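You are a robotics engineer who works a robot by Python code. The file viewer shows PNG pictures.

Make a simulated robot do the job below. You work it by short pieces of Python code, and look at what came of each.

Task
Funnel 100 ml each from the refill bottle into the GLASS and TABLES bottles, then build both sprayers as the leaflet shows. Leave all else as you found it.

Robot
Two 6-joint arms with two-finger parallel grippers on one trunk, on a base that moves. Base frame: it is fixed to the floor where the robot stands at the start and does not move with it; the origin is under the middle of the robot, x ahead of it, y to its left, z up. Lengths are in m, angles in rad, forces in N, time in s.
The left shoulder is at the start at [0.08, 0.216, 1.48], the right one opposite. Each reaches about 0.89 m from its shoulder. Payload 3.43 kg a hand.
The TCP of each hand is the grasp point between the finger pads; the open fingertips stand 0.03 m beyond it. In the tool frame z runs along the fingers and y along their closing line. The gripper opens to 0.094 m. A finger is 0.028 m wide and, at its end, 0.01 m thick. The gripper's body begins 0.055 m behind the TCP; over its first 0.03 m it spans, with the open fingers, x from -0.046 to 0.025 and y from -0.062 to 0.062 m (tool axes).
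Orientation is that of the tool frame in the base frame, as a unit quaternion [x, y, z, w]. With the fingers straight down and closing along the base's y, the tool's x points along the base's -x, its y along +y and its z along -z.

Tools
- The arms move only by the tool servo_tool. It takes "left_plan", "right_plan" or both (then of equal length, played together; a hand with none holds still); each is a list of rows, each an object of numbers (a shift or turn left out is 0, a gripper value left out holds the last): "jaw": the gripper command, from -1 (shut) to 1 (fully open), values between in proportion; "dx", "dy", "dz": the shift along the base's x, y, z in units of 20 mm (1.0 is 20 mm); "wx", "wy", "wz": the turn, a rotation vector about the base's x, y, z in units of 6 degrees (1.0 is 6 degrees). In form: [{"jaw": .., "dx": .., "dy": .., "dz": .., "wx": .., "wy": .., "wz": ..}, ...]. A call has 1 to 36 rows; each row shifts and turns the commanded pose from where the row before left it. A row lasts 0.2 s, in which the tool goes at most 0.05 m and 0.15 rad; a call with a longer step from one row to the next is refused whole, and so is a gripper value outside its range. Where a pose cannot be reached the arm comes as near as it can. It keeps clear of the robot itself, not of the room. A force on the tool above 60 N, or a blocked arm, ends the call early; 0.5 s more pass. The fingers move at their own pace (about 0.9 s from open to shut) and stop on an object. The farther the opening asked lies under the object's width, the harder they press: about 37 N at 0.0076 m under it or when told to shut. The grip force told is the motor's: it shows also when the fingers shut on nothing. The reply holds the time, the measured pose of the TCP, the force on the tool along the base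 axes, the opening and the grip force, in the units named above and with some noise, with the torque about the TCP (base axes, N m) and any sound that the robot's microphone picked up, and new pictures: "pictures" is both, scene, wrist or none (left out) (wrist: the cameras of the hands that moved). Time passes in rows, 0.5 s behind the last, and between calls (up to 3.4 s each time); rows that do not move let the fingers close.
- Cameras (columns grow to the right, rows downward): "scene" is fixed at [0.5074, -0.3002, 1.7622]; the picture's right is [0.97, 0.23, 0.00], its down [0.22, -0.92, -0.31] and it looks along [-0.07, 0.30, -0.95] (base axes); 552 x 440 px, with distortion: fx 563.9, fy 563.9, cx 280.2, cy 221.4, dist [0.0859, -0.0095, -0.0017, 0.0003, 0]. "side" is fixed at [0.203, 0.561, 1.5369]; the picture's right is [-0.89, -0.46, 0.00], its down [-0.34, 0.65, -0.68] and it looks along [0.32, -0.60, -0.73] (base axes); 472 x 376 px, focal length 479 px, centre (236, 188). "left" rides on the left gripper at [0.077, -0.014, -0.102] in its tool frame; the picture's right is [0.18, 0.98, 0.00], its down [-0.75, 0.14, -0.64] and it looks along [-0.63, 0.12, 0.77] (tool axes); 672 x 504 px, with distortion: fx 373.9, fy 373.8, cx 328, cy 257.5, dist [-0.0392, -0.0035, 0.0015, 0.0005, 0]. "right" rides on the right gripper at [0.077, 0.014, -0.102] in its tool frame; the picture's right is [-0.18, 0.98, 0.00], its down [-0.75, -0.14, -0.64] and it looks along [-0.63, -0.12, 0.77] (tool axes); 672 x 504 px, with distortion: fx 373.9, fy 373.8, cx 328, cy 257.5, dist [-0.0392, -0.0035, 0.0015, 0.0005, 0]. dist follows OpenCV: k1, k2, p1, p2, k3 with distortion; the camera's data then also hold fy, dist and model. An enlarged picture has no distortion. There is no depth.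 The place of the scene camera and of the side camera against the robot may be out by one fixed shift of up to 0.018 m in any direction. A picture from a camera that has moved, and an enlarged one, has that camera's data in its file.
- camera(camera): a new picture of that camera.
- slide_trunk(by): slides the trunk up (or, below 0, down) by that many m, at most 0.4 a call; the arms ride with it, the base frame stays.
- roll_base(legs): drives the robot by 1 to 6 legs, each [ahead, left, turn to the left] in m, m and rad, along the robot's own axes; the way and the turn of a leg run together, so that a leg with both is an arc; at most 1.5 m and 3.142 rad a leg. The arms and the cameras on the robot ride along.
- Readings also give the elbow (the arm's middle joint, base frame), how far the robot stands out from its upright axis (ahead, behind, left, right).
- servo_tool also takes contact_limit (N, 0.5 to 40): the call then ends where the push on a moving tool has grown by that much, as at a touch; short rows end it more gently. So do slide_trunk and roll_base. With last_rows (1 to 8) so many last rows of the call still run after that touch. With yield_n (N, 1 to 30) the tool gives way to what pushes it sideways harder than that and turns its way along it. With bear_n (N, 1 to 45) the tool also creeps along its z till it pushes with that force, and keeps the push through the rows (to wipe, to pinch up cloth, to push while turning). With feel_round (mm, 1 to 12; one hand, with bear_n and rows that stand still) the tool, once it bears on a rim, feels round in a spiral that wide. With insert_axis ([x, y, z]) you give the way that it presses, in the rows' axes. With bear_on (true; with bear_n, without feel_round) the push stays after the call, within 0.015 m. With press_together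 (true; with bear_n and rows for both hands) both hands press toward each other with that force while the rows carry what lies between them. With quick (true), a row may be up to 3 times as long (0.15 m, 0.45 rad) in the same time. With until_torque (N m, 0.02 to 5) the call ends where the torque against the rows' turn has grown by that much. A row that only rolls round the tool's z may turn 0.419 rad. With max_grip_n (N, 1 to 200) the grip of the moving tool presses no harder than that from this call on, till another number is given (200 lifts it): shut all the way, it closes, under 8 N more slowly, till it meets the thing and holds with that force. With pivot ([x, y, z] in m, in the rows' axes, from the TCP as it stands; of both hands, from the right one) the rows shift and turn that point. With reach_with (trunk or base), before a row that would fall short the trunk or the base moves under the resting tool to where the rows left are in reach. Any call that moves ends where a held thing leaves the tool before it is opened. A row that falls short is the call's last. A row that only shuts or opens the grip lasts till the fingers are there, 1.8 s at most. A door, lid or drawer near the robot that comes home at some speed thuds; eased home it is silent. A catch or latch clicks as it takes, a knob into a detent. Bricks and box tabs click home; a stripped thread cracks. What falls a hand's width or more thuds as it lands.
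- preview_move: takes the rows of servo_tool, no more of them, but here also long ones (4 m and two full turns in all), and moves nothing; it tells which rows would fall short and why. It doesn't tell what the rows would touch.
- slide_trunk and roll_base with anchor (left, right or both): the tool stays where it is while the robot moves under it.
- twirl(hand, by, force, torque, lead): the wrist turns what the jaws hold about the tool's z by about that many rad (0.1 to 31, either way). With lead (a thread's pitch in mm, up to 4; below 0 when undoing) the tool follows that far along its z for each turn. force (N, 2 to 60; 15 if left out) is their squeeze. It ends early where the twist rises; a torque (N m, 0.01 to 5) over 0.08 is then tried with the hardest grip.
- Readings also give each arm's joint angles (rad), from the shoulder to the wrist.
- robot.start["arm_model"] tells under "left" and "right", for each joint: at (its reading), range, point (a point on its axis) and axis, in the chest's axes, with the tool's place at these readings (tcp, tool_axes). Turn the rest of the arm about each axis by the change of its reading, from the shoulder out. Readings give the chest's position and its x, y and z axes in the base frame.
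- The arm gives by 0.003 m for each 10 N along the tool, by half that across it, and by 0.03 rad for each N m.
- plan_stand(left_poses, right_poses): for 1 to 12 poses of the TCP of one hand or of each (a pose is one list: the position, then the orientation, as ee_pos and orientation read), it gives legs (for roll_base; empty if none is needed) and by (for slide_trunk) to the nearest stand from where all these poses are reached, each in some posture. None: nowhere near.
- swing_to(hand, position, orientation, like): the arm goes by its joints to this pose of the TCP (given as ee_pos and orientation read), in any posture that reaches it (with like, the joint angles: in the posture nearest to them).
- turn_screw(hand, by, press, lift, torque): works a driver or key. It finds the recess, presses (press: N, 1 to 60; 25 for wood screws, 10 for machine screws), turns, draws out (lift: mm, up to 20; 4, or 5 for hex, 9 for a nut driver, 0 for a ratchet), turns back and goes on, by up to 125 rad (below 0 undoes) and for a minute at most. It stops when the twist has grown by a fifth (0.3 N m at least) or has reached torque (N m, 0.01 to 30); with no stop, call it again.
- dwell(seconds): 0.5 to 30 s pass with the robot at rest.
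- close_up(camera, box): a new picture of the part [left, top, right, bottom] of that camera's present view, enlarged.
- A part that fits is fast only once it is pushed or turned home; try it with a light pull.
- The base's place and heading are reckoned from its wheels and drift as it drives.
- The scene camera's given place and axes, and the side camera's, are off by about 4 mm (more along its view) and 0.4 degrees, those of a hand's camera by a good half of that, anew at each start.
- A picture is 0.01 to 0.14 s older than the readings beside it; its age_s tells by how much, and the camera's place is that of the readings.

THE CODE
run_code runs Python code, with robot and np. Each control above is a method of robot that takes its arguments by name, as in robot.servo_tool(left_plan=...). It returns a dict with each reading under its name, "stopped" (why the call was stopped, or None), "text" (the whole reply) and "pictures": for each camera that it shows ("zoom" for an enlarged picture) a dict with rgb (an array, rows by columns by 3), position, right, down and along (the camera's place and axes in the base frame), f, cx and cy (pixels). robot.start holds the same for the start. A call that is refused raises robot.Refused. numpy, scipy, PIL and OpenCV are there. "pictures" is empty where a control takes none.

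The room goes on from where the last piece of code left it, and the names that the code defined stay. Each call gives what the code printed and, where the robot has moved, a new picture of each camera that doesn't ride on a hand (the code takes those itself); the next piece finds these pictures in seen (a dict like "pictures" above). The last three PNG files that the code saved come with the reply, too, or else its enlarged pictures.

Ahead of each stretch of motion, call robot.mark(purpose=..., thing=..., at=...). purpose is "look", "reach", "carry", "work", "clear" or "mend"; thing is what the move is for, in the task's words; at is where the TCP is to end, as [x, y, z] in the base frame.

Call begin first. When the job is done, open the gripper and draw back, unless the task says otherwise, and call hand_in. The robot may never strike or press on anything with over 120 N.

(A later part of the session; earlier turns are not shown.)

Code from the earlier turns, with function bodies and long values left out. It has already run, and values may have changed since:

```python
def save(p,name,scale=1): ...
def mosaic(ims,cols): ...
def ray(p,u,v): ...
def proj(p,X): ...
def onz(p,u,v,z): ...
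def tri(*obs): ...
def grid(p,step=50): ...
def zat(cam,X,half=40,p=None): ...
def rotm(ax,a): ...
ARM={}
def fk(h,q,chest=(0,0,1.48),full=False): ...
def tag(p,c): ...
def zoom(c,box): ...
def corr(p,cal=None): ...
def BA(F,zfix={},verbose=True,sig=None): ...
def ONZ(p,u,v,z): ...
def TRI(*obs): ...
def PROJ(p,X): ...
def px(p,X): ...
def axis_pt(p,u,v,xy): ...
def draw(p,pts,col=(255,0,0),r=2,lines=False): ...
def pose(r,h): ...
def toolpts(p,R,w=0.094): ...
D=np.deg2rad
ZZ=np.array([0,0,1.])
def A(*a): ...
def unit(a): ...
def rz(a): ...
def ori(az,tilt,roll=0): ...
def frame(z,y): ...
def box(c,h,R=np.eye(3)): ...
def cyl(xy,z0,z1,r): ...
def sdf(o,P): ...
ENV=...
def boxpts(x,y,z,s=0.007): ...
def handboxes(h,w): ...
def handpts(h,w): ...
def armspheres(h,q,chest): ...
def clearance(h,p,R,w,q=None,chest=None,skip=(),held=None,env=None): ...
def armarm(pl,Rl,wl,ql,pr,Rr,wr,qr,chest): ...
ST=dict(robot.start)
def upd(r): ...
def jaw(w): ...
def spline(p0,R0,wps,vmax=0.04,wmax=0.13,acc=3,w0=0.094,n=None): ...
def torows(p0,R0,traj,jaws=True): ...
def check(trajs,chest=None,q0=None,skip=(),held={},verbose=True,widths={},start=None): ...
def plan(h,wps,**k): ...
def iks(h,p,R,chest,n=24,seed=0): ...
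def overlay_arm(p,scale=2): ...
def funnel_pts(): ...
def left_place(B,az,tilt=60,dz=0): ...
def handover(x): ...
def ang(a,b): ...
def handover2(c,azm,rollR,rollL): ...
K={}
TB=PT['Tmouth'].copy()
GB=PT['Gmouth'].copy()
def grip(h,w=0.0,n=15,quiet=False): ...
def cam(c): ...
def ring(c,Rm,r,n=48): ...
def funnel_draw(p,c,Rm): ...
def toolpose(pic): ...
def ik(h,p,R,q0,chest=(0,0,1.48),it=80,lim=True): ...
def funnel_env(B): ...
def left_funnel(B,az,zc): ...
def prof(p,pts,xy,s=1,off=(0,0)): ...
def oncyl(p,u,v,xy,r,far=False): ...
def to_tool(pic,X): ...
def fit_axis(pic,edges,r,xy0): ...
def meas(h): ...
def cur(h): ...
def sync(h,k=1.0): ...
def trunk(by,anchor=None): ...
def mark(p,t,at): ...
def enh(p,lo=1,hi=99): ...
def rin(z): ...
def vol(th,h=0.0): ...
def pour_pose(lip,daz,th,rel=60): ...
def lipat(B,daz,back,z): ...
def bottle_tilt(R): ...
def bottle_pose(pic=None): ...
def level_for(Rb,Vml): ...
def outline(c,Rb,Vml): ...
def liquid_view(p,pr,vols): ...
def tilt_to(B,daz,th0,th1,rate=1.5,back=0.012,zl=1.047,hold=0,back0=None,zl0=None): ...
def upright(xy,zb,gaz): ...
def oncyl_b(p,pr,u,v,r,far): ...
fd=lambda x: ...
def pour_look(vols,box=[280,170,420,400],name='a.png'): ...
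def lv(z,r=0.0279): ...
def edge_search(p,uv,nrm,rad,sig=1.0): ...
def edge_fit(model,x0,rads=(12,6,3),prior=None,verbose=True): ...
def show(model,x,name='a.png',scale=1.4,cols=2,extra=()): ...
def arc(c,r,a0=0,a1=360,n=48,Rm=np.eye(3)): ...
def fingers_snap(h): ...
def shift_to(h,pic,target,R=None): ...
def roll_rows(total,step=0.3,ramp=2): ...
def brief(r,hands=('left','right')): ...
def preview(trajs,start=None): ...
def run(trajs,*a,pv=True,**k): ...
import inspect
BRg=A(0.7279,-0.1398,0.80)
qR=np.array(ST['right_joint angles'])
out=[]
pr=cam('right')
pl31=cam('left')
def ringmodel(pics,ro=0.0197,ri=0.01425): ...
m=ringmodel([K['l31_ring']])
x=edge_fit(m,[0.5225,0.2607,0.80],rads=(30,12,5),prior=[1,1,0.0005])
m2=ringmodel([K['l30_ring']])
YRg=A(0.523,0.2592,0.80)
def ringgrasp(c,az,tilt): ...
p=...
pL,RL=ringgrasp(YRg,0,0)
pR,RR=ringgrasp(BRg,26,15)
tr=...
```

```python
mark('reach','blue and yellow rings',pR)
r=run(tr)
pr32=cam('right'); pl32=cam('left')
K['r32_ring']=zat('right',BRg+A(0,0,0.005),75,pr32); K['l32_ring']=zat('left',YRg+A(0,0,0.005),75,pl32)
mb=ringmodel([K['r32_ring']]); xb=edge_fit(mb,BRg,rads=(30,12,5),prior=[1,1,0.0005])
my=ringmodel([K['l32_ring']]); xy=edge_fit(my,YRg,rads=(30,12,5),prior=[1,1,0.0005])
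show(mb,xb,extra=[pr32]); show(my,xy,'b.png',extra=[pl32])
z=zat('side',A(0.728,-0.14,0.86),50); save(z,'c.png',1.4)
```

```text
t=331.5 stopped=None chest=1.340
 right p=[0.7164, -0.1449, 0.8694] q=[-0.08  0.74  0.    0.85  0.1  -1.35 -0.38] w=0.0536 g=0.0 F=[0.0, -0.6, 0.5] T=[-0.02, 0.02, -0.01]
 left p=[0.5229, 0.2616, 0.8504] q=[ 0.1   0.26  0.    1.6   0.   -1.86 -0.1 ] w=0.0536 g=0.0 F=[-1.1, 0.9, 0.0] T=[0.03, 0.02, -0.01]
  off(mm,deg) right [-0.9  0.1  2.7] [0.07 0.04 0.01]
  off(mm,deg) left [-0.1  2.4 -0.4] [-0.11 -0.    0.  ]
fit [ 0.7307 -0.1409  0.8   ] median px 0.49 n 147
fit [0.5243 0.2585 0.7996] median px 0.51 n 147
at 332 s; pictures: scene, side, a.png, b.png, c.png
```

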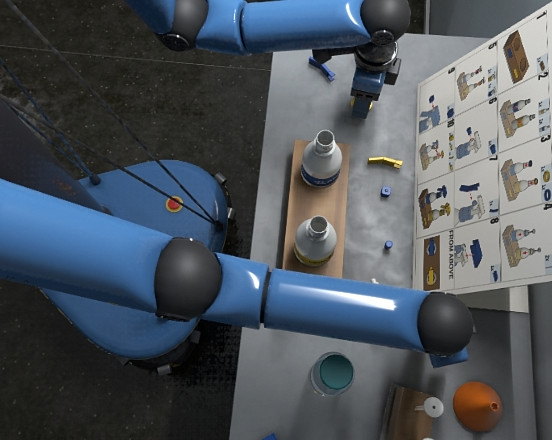

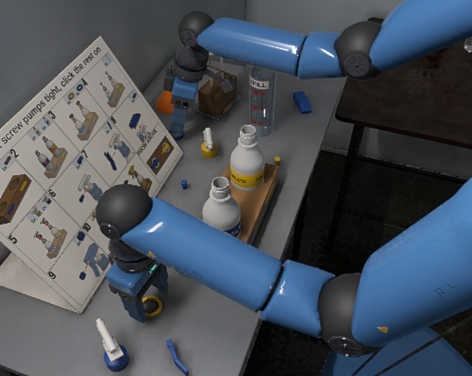

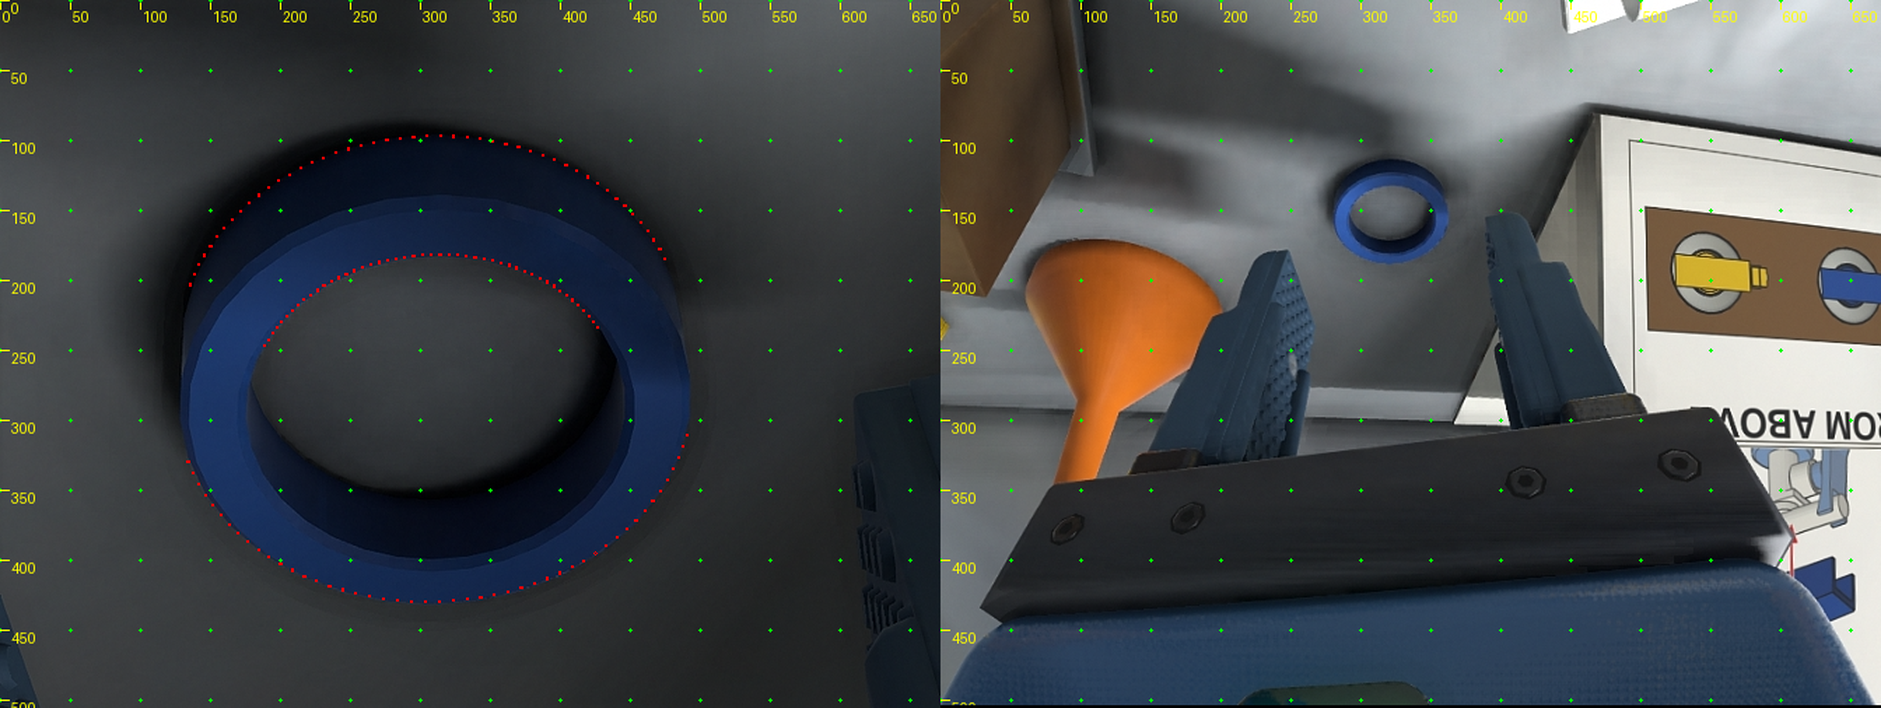

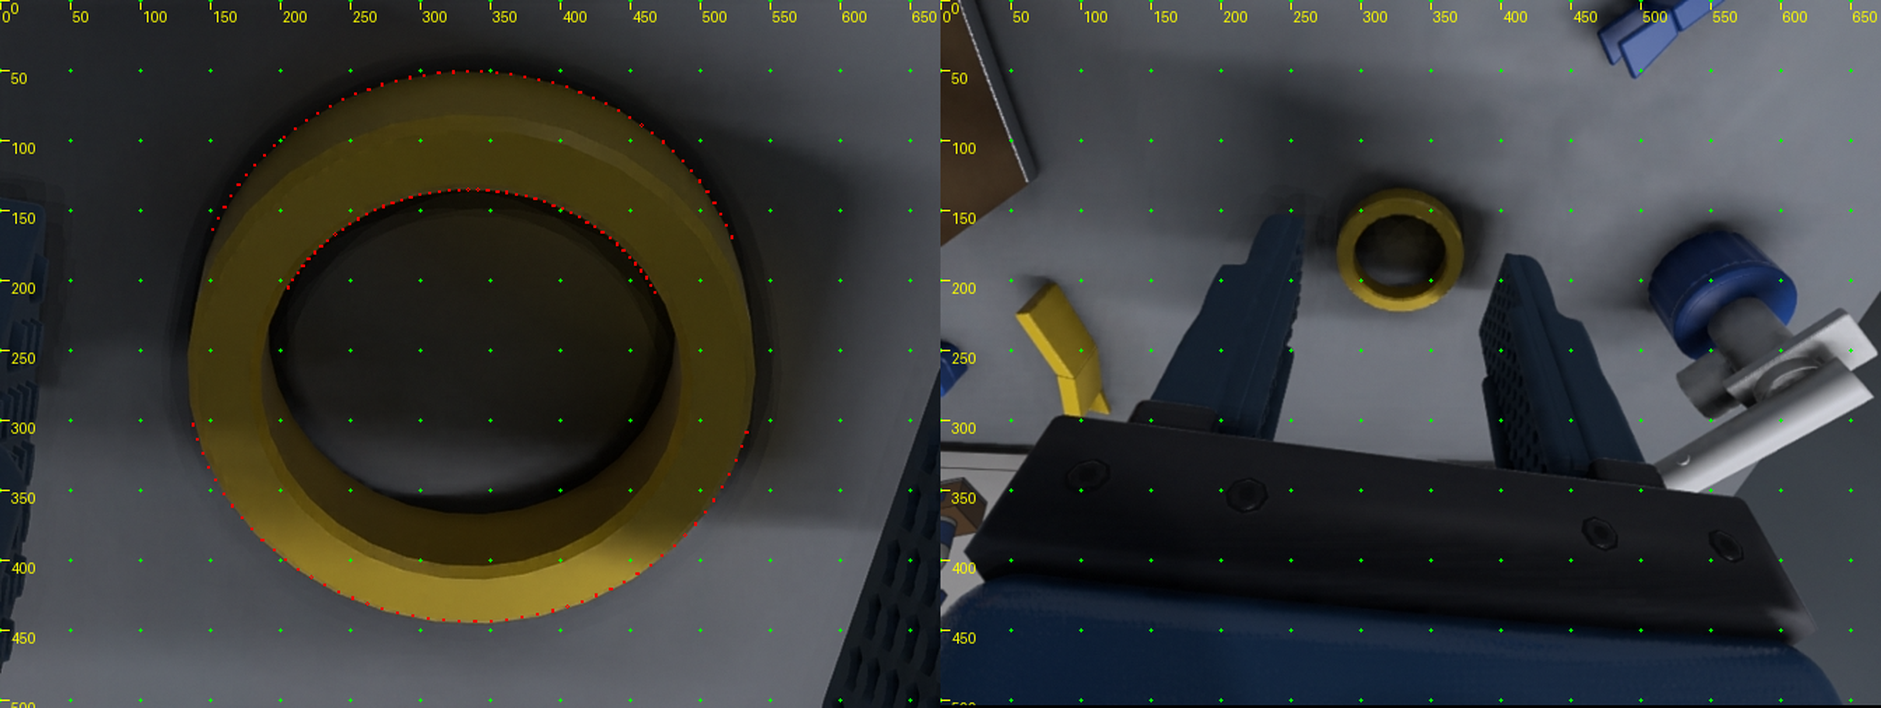

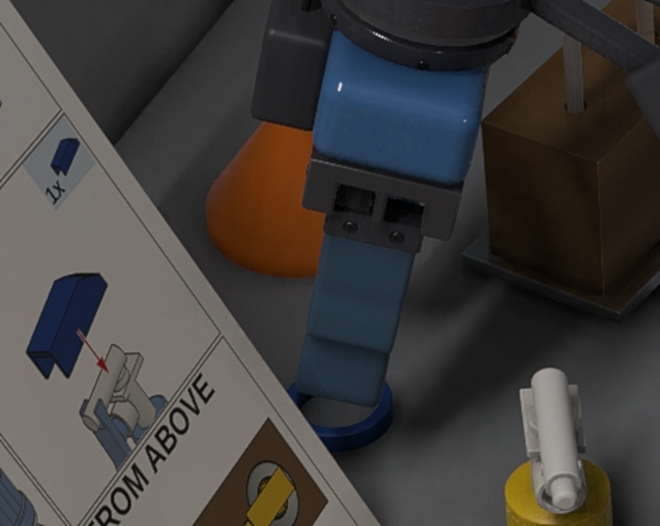

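```python
for h,pic in (('right',pr32),('left',pl32)): print(h,np.round((toolpose(pic)[0]-meas(h)[0])*1000,1))
K['l32_pump']=zoom('left',[495,155,671,335]); K['l32_btrig']=zoom('left',[450,0,570,90]); K['l32_trig']=zoom('left',[30,190,175,299])
pL,RL=ringgrasp(A(0.5238,0.2587,0.7998),0,0); pR,RR=ringgrasp(A(0.7300,-0.1407,0.80),26,15)
tL=shift_to('left',pl32,pL); tR=shift_to('right',pr32,pR)
tr={'right':plan('right',[(tR[0],tR[1],0.054)],vmax=0.012,acc=2)}
tr['left']=plan('left',[(tL[0],tL[1],0.054)],n=len(tr['right']),acc=2)
check(tr,skip=('table','bring','yring'))
r=run(tr,contact_limit=6)
print(r['stopped'])
```

```text
right [ 0.7 -0.7  0.3]
left [-0.  -3.  -1.1]
rows 5 {'right': {'err': 0.0, 'dq': 0.1, 'marg': 0.24, 'err_i': 4, 'dq_i': 3, 'j': (3, 4)}, 'left': {'err': 0.0, 'dq': 0.01, 'marg': 0.15, 'err_i': 4, 'dq_i': 0, 'j': (5, 0)}} armarm (0.3107, 'leftupper', 'rightupper', 1)
  near: [('r', 'leaflet', 0.009, 'body', 4), ('r', 'leafback', 0.0188, 'finger', 4), ('l', 'bpump', 0.0199, 'finger', 4), ('r', 'rcap', 0.0225, 'fore', 3), ('r', 'ypump', 0.0232, 'body', 4), ('r', 'refill', 0.0262, 'cam', 0), ('l', 'btrig', 0.0485, 'finger', 0)]
  q: {'right': array([-0.09,  0.86,  0.  ,  0.49,  0.1 , -1.11, -0.4 ]), 'left': array([ 0.1 ,  0.26,  0.  ,  1.55,  0.  , -1.81, -0.1 ])}
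t=333.6 stopped=None chest=1.343
 right p=[0.7266, -0.1417, 0.8327] q=[-0.08  0.86  0.    0.49  0.1  -1.11 -0.4 ] w=0.0536 g=0.0 F=[-0.2, -1.4, -0.3] T=[0.0, 0.02, 0.02]
 left p=[0.5235, 0.2596, 0.8317] q=[ 0.1   0.26  0.    1.54  0.   -1.8  -0.1 ] w=0.0536 g=0.0 F=[-0.7, 0.2, 0.3] T=[-0.02, 0.02, -0.01]
  off(mm,deg) right [-0.8 -0.4  2. ] [0.05 0.03 0.01]
  off(mm,deg) left [-0.4 -0.5 -0.2] [-0.08 -0.    0.  ]
None
at 334 s; pictures: scene, side, 438_zoom.png, 439_zoom.png, 440_zoom.png
```

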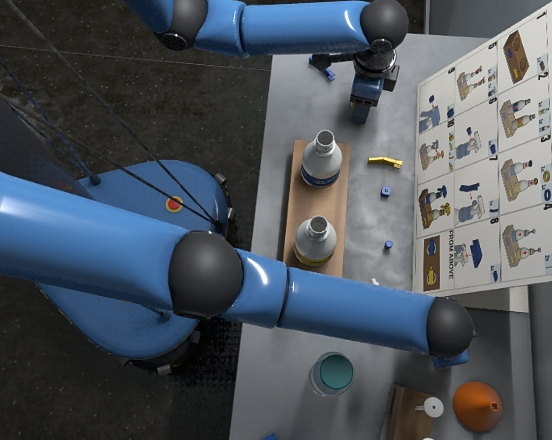

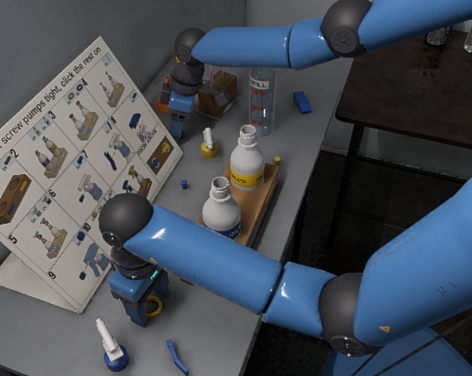

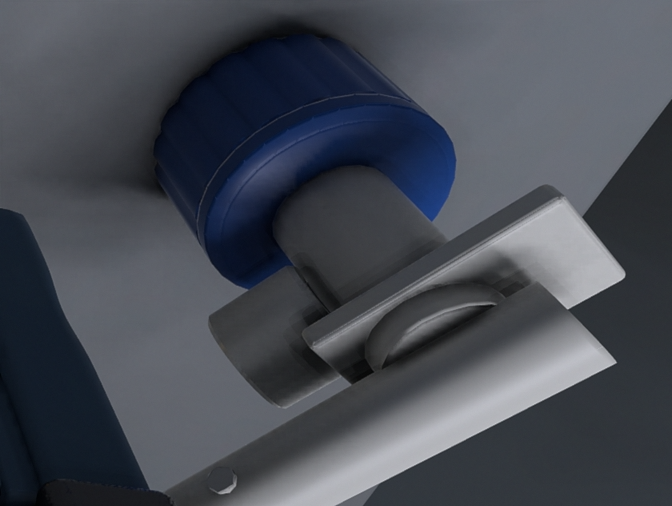

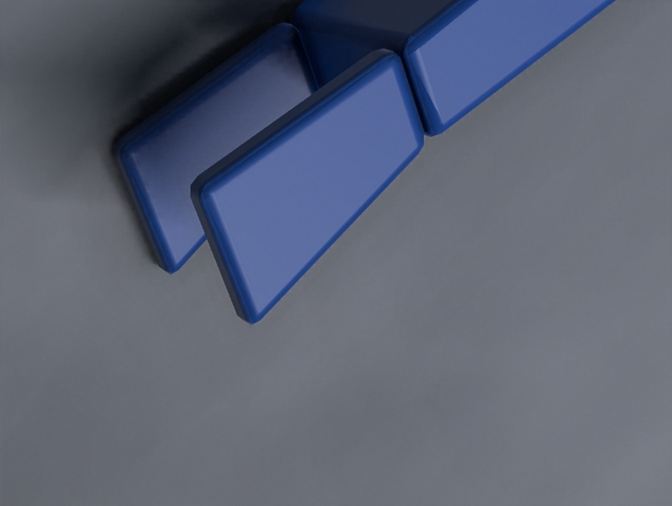

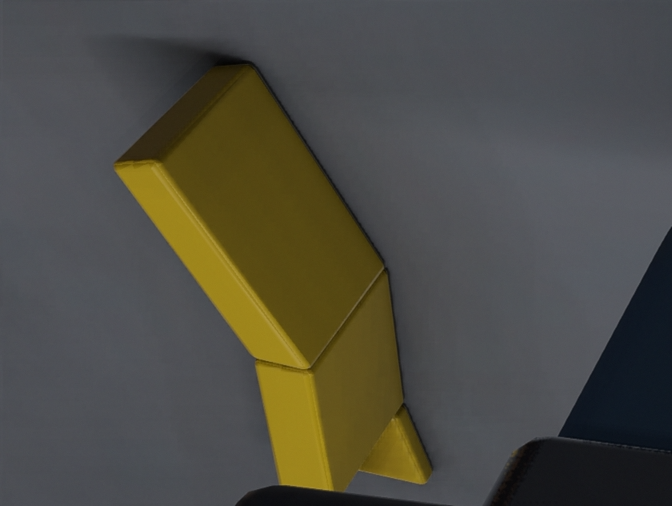

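```python
for h in ('left','right'):
    for i in range(3):
        p=cam(h); print(h,np.round(toolpose(p)[0],4),ST[h+'_ee_pos'], np.round(fk(h,ST[h+'_joint angles'],ST['chest position'])[0],4))
pl=cam('left'); pr=cam('right')
zl=zat('left',YRg+A(0,0,0.005),95,pl); zr=zat('right',BRg+A(0,0,0.005),95,pr)
xl=edge_fit(ringmodel([zl]),[0.5238,0.2587,0.80],rads=(20,10,5),prior=[1,1,0.0005]); xr=edge_fit(ringmodel([zr]),[0.73,-0.1407,0.80],rads=(20,10,5),prior=[1,1,0.0005])
print(to_tool(zl,xl),to_tool(zr,xr))
save(mosaic([enh(zl)['rgb'],enh(zr)['rgb']],2),'a.png',1.45)
save(mosaic([zat('side',YRg+A(0,0,0.01),24)['rgb'],zat('side',BRg+A(0,0,0.01),24)['rgb']],2),'b.png',1.8)
```

```text
left [0.5223 0.2589 0.8314] [0.5235, 0.2596, 0.8317] [0.523  0.2588 0.8321]
left [0.5223 0.2589 0.8314] [0.5235, 0.2596, 0.8317] [0.523  0.2588 0.8321]
left [0.5223 0.2589 0.8314] [0.5235, 0.2596, 0.8317] [0.523  0.2588 0.8321]
right [ 0.7281 -0.1426  0.8328] [0.7266, -0.1417, 0.8327] [ 0.726  -0.1425  0.8327]
right [ 0.7281 -0.1426  0.8328] [0.7266, -0.1417, 0.8327] [ 0.726  -0.1425  0.8327]
right [ 0.7281 -0.1426  0.8328] [0.7266, -0.1417, 0.8327] [ 0.726  -0.1425  0.8327]
fit [0.5228 0.2595 0.8001] median px 0.5 n 147
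fit [ 0.7303 -0.1412  0.7997] median px 0.53 n 147
[-0.0006  0.0009  0.0312] [0.006  0.0003 0.0327]
at 334 s; pictures: a.png, b.png
```

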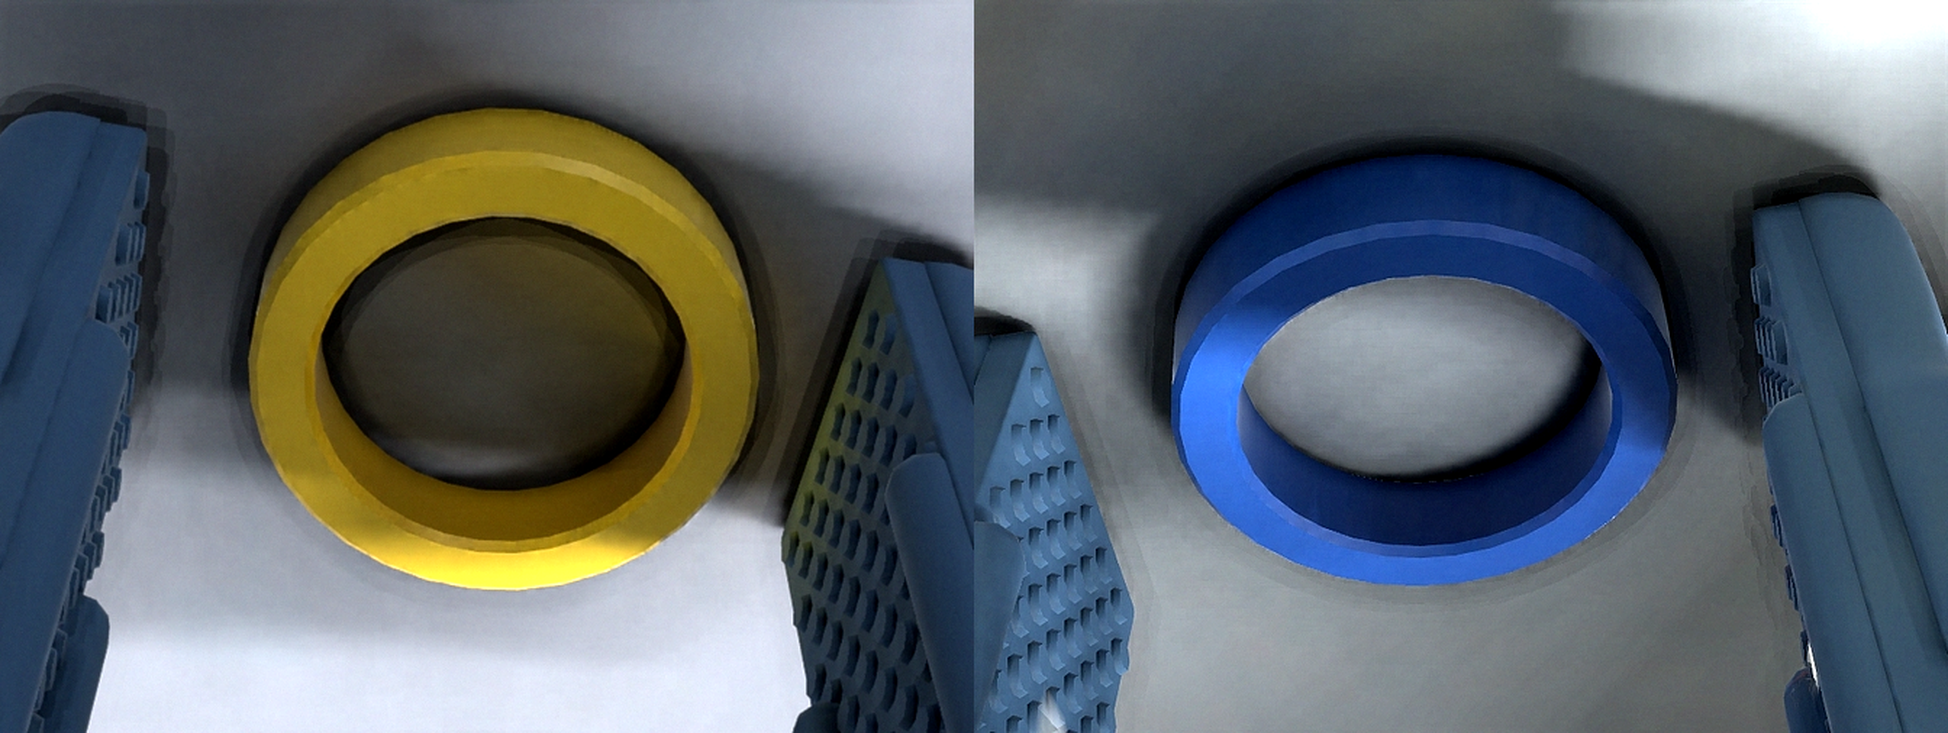

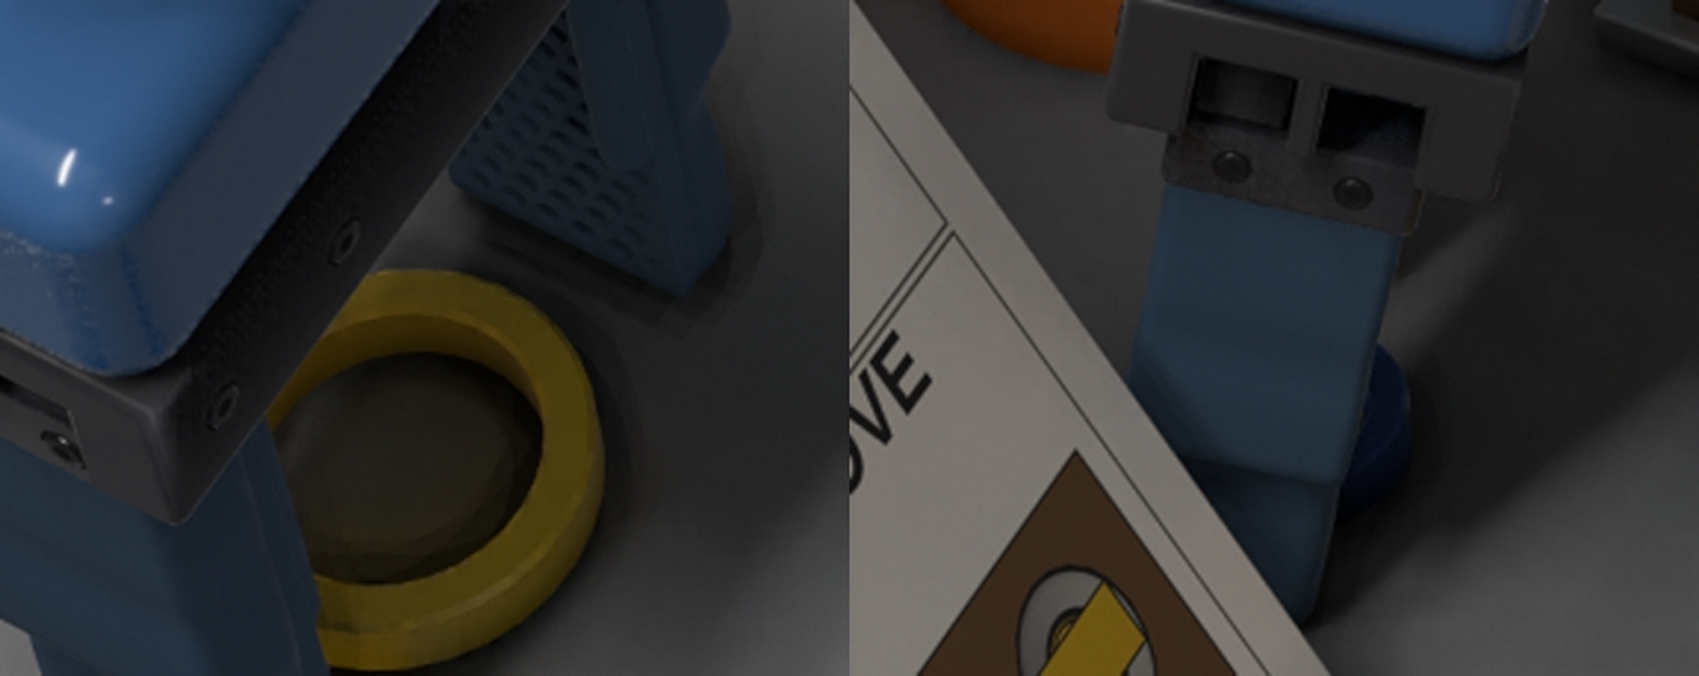

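```python
tr={}
for h,dz in (('left',-0.0012),('right',-0.0010)):
    p,R=cur(h); tr[h]=[(p+A(0,0,dz),R,0.054),(p+A(0,0,dz),R,0.0)]+[(p+A(0,0,dz),R,0.0)]*4
r=run(tr,max_grip_n=30,free=False)
pl=cam('left'); pr=cam('right')
zl33=zat('left',YRg+A(0,0,0.005),95,pl); zr33=zat('right',BRg+A(0,0,0.005),95,pr)
xl=edge_fit(ringmodel([zl33]),[0.5228,0.259,0.80],rads=(20,10,5),prior=[1,1,0.0005]); xr=edge_fit(ringmodel([zr33]),[0.73,-0.1407,0.80],rads=(20,10,5),prior=[1,1,0.0005])
print(to_tool(zl33,xl),to_tool(zr33,xr))
show(ringmodel([zl33]),xl,'a.png',extra=[draw(zr33,np.vstack([P for _,P in ringmodel([zr33])(xr)]),r=0.6)])
```

```text
t=335.8 stopped=None chest=1.343
 left p=[0.5237, 0.26, 0.8304] q=[ 0.1   0.26  0.    1.54  0.   -1.79 -0.1 ] w=0.0379 g=28.8 F=[-0.1, 0.2, 0.7] mean=[-0.11, 0.04, 0.31] T=[-0.02, 0.02, -0.03]
 right p=[0.7273, -0.14, 0.8328] q=[-0.09  0.87  0.    0.48  0.1  -1.1  -0.4 ] w=0.0368 g=27.3 F=[0.3, 0.6, 1.2] mean=[-0.19, 0.14, 1.4] T=[0.01, -0.01, -0.04]
  off(mm,deg) left [-0.1  0.1 -0.3] [-0.06 -0.    0.  ]
  off(mm,deg) right [0.1 1.4 2.5] [0.01 0.13 0.01]
fit [0.5247 0.257  0.7986] median px 0.54 n 146
fit [ 0.7305 -0.1406  0.8004] median px 0.93 n 143
[-0.0009 -0.0003  0.0299] [ 0.0063 -0.0009  0.0325]
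at 336 s; pictures: scene, side, a.png
```

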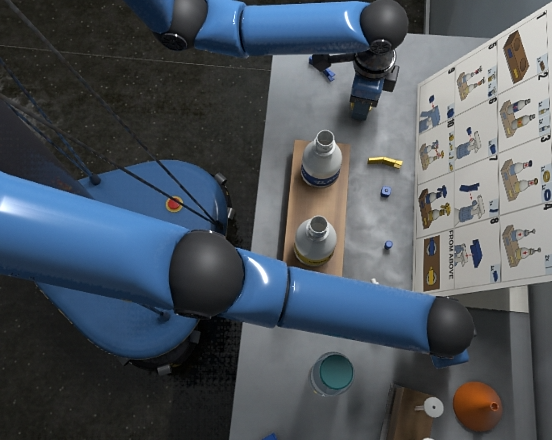

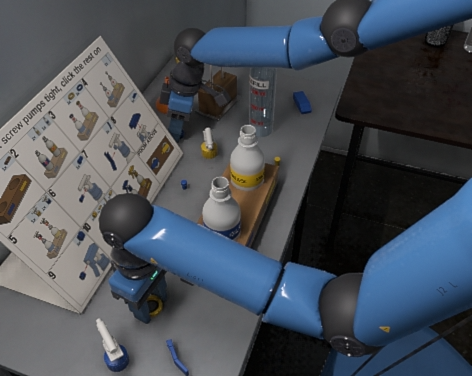

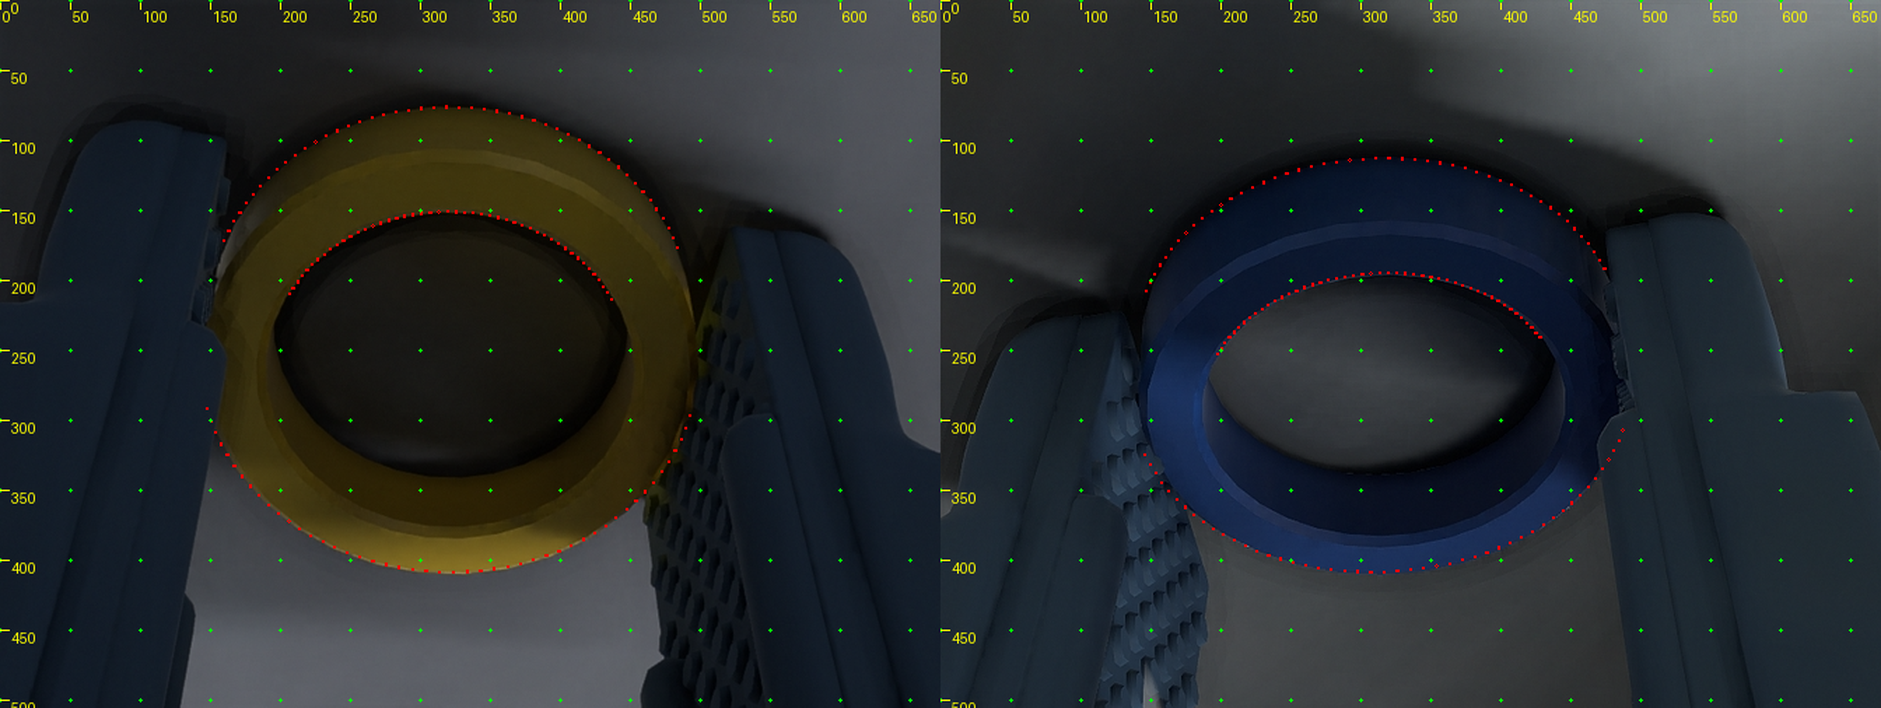

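```python
rgL=A(-0.0009,-0.0003,0.0299); rgR=A(0.0063,-0.0009,0.0325)
nL=toolpose(zl33)[1].T@ZZ; nR=toolpose(zr33)[1].T@ZZ
nL=cur('left')[1].T@ZZ; nR=cur('right')[1].T@ZZ
ENV.pop('bring',None); ENV.pop('yring',None)
Rg=rz(9)@cur('right')[1]; hov=GB+ZZ*0.010-Rg@rgR
# check the vertical lift
for dz in (0.02,0.05,0.08,0.12,0.15):
    p,R=cur('right'); print(dz,clearance('right',p+ZZ*dz,R,0.037,np.array(ST['right_joint angles']),A(0,0,1.343+dz),skip=('table',))[:2])
mark('carry','blue ring',hov)
r=trunk(0.15)
tr={'right':plan('right',[(A(0.64,-0.08,1.025),None),(A(0.52,0.045,1.032),None),(hov,Rg)])}
check(tr,widths={'right':0.037,'left':0.038},held={'right':rgR+arc(A(0,0,0),0.02,n=12)})
print(preview(tr))
```

```text
0.02 [(0.0154, 'leaflet', 'motor'), (0.0251, 'leafback', 'finger')]
0.05 [(0.0207, 'leaflet', 'finger'), (0.0327, 'leafback', 'finger')]
0.08 [(0.0216, 'leaflet', 'finger'), (0.04, 'tube1h', 'body')]
0.12 [(0.0254, 'leaflet', 'finger'), (0.0522, 'tube1h', 'body')]
0.15 [(0.0335, 'leaflet', 'finger'), (0.0644, 'rcap', 'cam')]
t=338.2 stopped=None chest=1.493
 left p=[0.5235, 0.259, 0.9814] q=[ 0.1   0.26  0.    1.54  0.   -1.79 -0.1 ] w=0.0379 g=29.2 F=[0.5, -0.9, 0.6] T=[0.0, 0.0, 0.02]
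 right p=[0.7266, -0.1408, 0.9821] q=[-0.09  0.86  0.    0.5   0.1  -1.12 -0.4 ] w=0.0368 g=26.7 F=[-0.4, 0.1, 0.5] T=[-0.03, -0.02, 0.0]
  off left [-0.3 -0.9  0.8]
  off right [-0.6  0.6  1.9]
rows 11 {'right': {'err': 0.0, 'dq': 0.23, 'marg': 0.36, 'err_i': 10, 'dq_i': 1, 'j': (5, 7)}} armarm (0.0725, 'leftfore', 'rightbody', 10)
  near: [('r', 'Gneck', 0.0072, 'held', 10), ('r', 'Gfl', 0.0286, 'held', 10), ('r', 'leaflet', 0.0388, 'finger', 0), ('r', 'Gsh', 0.0445, 'held', 10), ('r', 'Tneck', 0.0547, 'held', 6), ('r', 'Gbody', 0.0615, 'held', 10), ('r', 'Tfl', 0.0632, 'held', 6)]
  q: {'right': array([-0.67,  0.27,  0.  ,  1.61, -0.01, -1.62,  0.05])}
every row is in reach
at 338 s; pictures: scene, side
```

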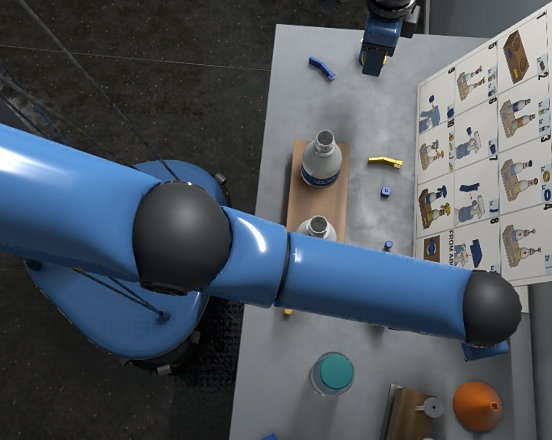

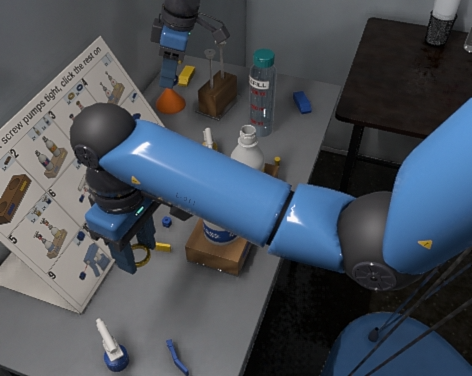

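```python
pr34=cam('right'); pl34=cam('left')
K['l34_btrig']=zat('left',A(0.432,0.317,0.808),70,pl34)
r=run(tr,jaws=False)
pr35=cam('right'); z35=zat('right',GB+A(0,0,0.003),95,pr35)
ps=cam('scene'); s35=zat('scene',GB+A(0,0,0.003),30,ps); d35=zat('side',GB+A(0,0,0.003),30)
save(mosaic([grid(enh(z35)),pr35['rgb']],2),'a.png',1.45); save(mosaic([s35['rgb'],d35['rgb']],2),'b.png',1.7)
save(mosaic([pl34['rgb'],K['l34_btrig']['rgb']],2),'c.png',1.4)
```

```text
t=340.9 stopped=None chest=1.493
 right p=[0.4728, 0.0918, 1.0176] q=[-0.67  0.27  0.    1.62 -0.01 -1.62  0.05] w=0.0368 g=26.6 F=[-0.4, -0.2, -0.1] T=[-0.01, 0.01, -0.02]
  off(mm,deg) right [-0.7  1.8 -0.1] [ 0.09 -0.17  0.11]
at 341 s; pictures: scene, side, a.png, b.png, c.png
```

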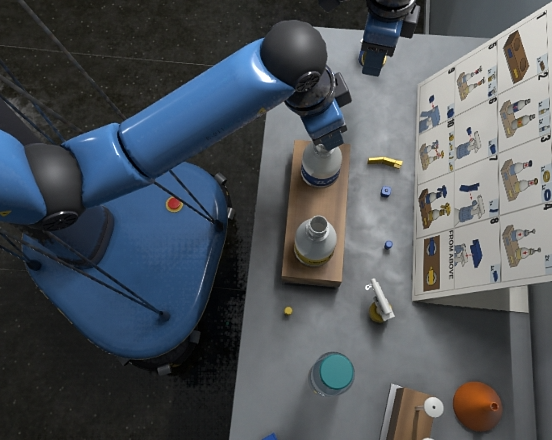

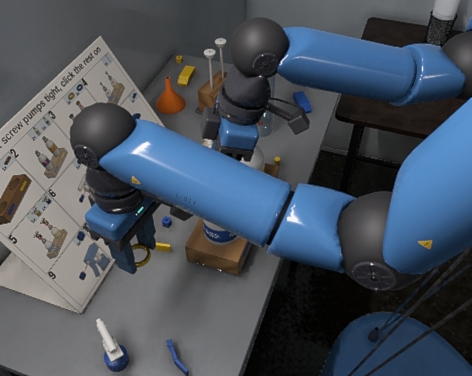

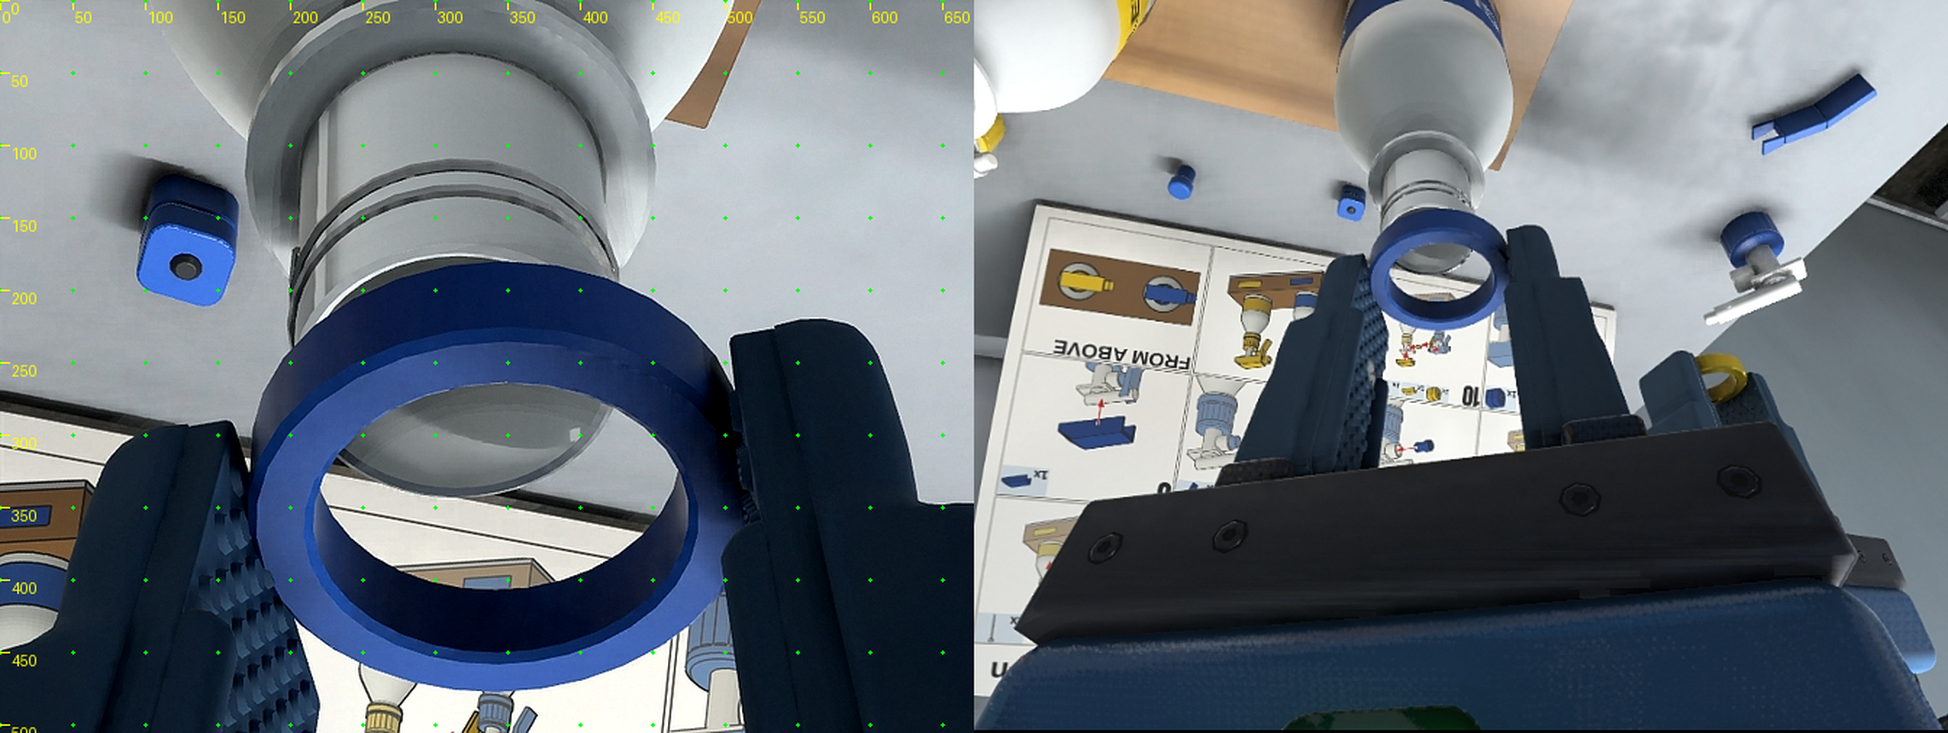

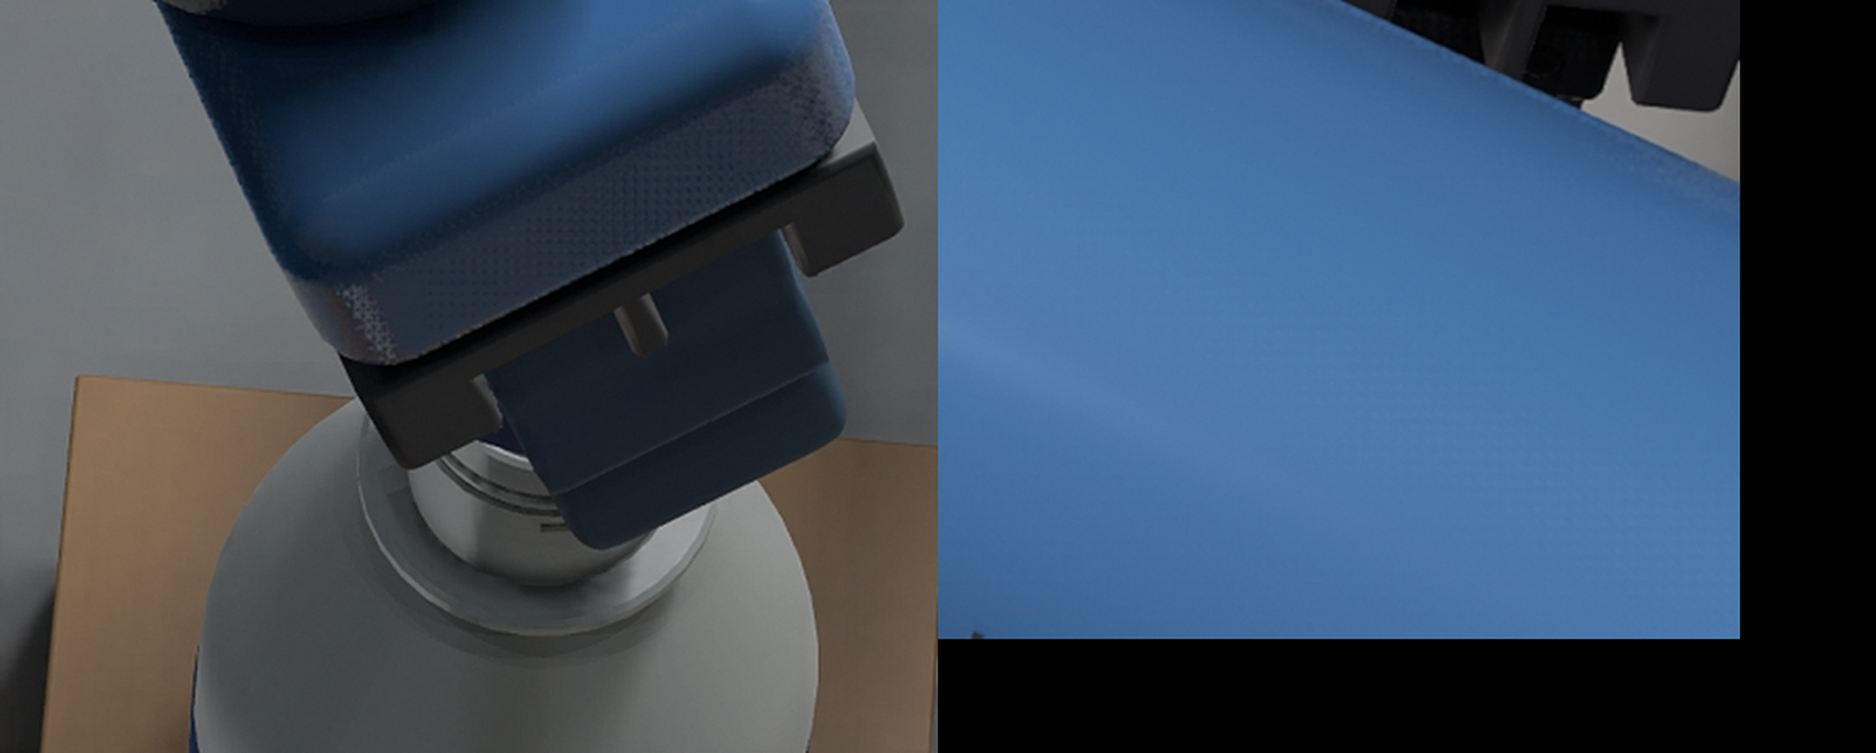

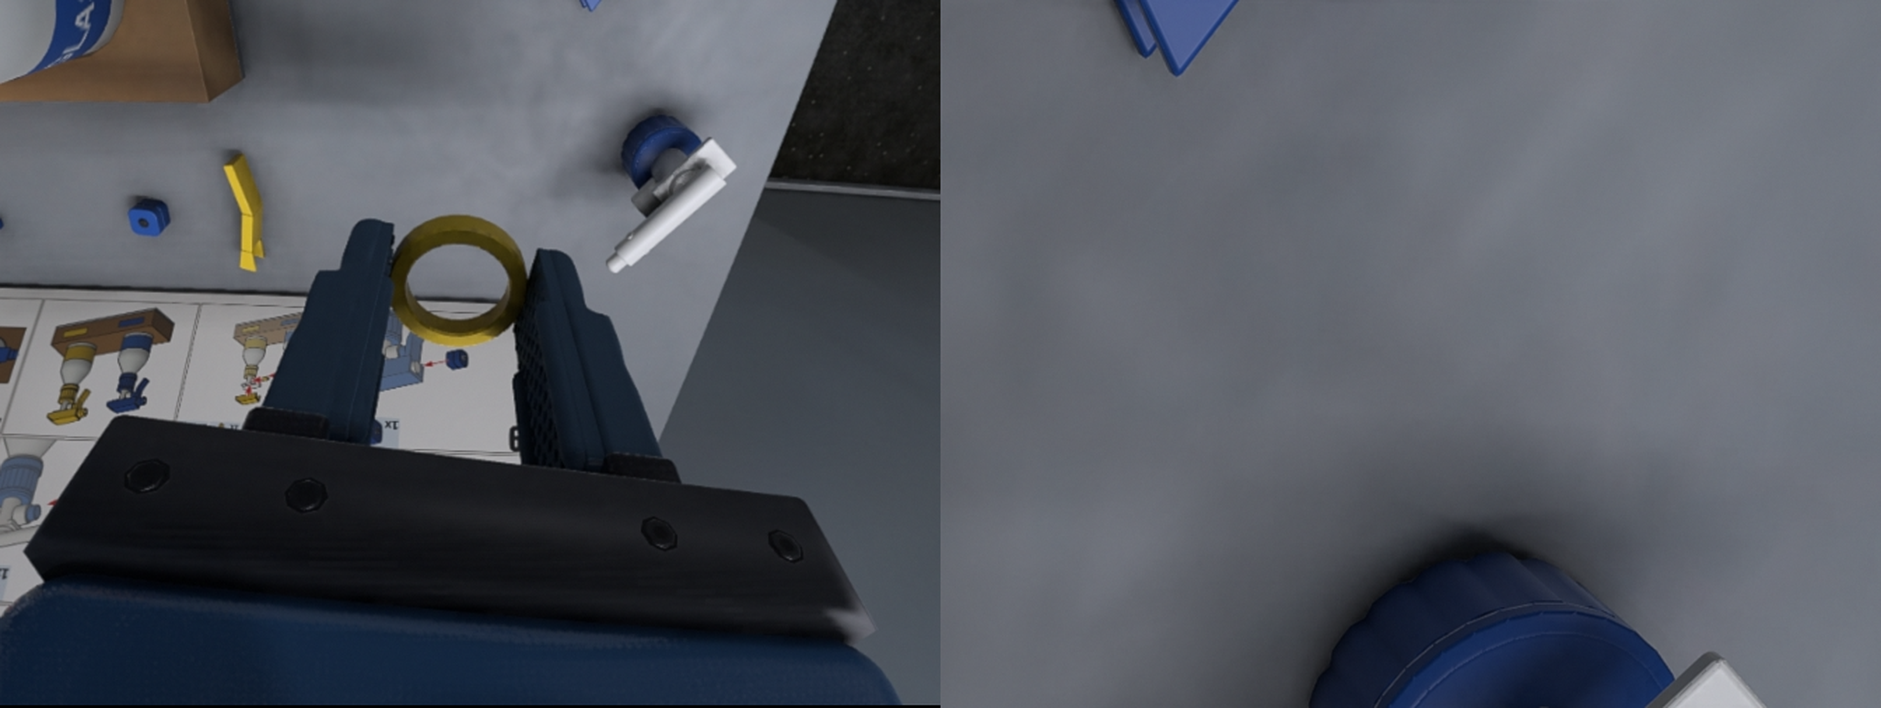

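```python
K['r35_btrig']=zat('right',A(0.432,0.317,0.808),62,pr35); K['r35_noz']=zat('right',A(0.5991,0.0942,0.808),56,pr35); K['r35_pist']=zat('right',A(0.6207,-0.005,0.808),56,pr35); K['r35_pump']=zat('right',A(0.53,0.36,0.835),66,pr35)
def camaz(p,xy):
    cp=corr(p)['position']; return np.rad2deg(np.arctan2(cp[1]-xy[1],cp[0]-xy[0]))
def neckmodel(p,far=(140,220),near=(-55,-15)):
    def m(x):
        c=A(*x[:3]); a=camaz(p,c); rn,rf,hf=(x[3:6] if len(x)>3 else NK)
        out=[(p,arc(c,rn,a+far[0],a+far[1],30)),(p,arc(c-ZZ*hf,rn,a-60,a+60,30)),(p,arc(c-ZZ*hf,rf,a+60,a+105,16)),(p,arc(c-ZZ*hf,rf,a-105,a-60,16))]
        if near: out.append((p,arc(c,rn,a+near[0],a+near[1],16)))
        for sg in(-1,1):
            e=rz(a+sg*82)@A(rn,0,0); out.append((p,np.linspace(c+e-ZZ*(hf-0.002),c+e-ZZ*0.015,10)))
        return out
    return m
NK=(0.01335,0.0183,0.024)
zz=enh(z35)
mr=ringmodel([zz]); p,R=toolpose(zz); xr=edge_fit(mr,p+R@rgR,rads=(10,5,3),prior=[1,1,0.0005]); print('ring tool',to_tool(zz,xr))
mn=neckmodel(zz,near=(15,55))
xn0=np.r_[GB,NK]
save(mosaic([draw(zz,np.vstack([P for _,P in mn(xn0)]+[P for _,P in mr(xr)]),r=0.6)['rgb']],1),'a.png',2)
```

```text
fit [0.4762 0.0923 0.9858] median px 0.52 n 143
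ring tool [ 0.0064 -0.0007  0.0323]
at 341 s; pictures: a.png
```

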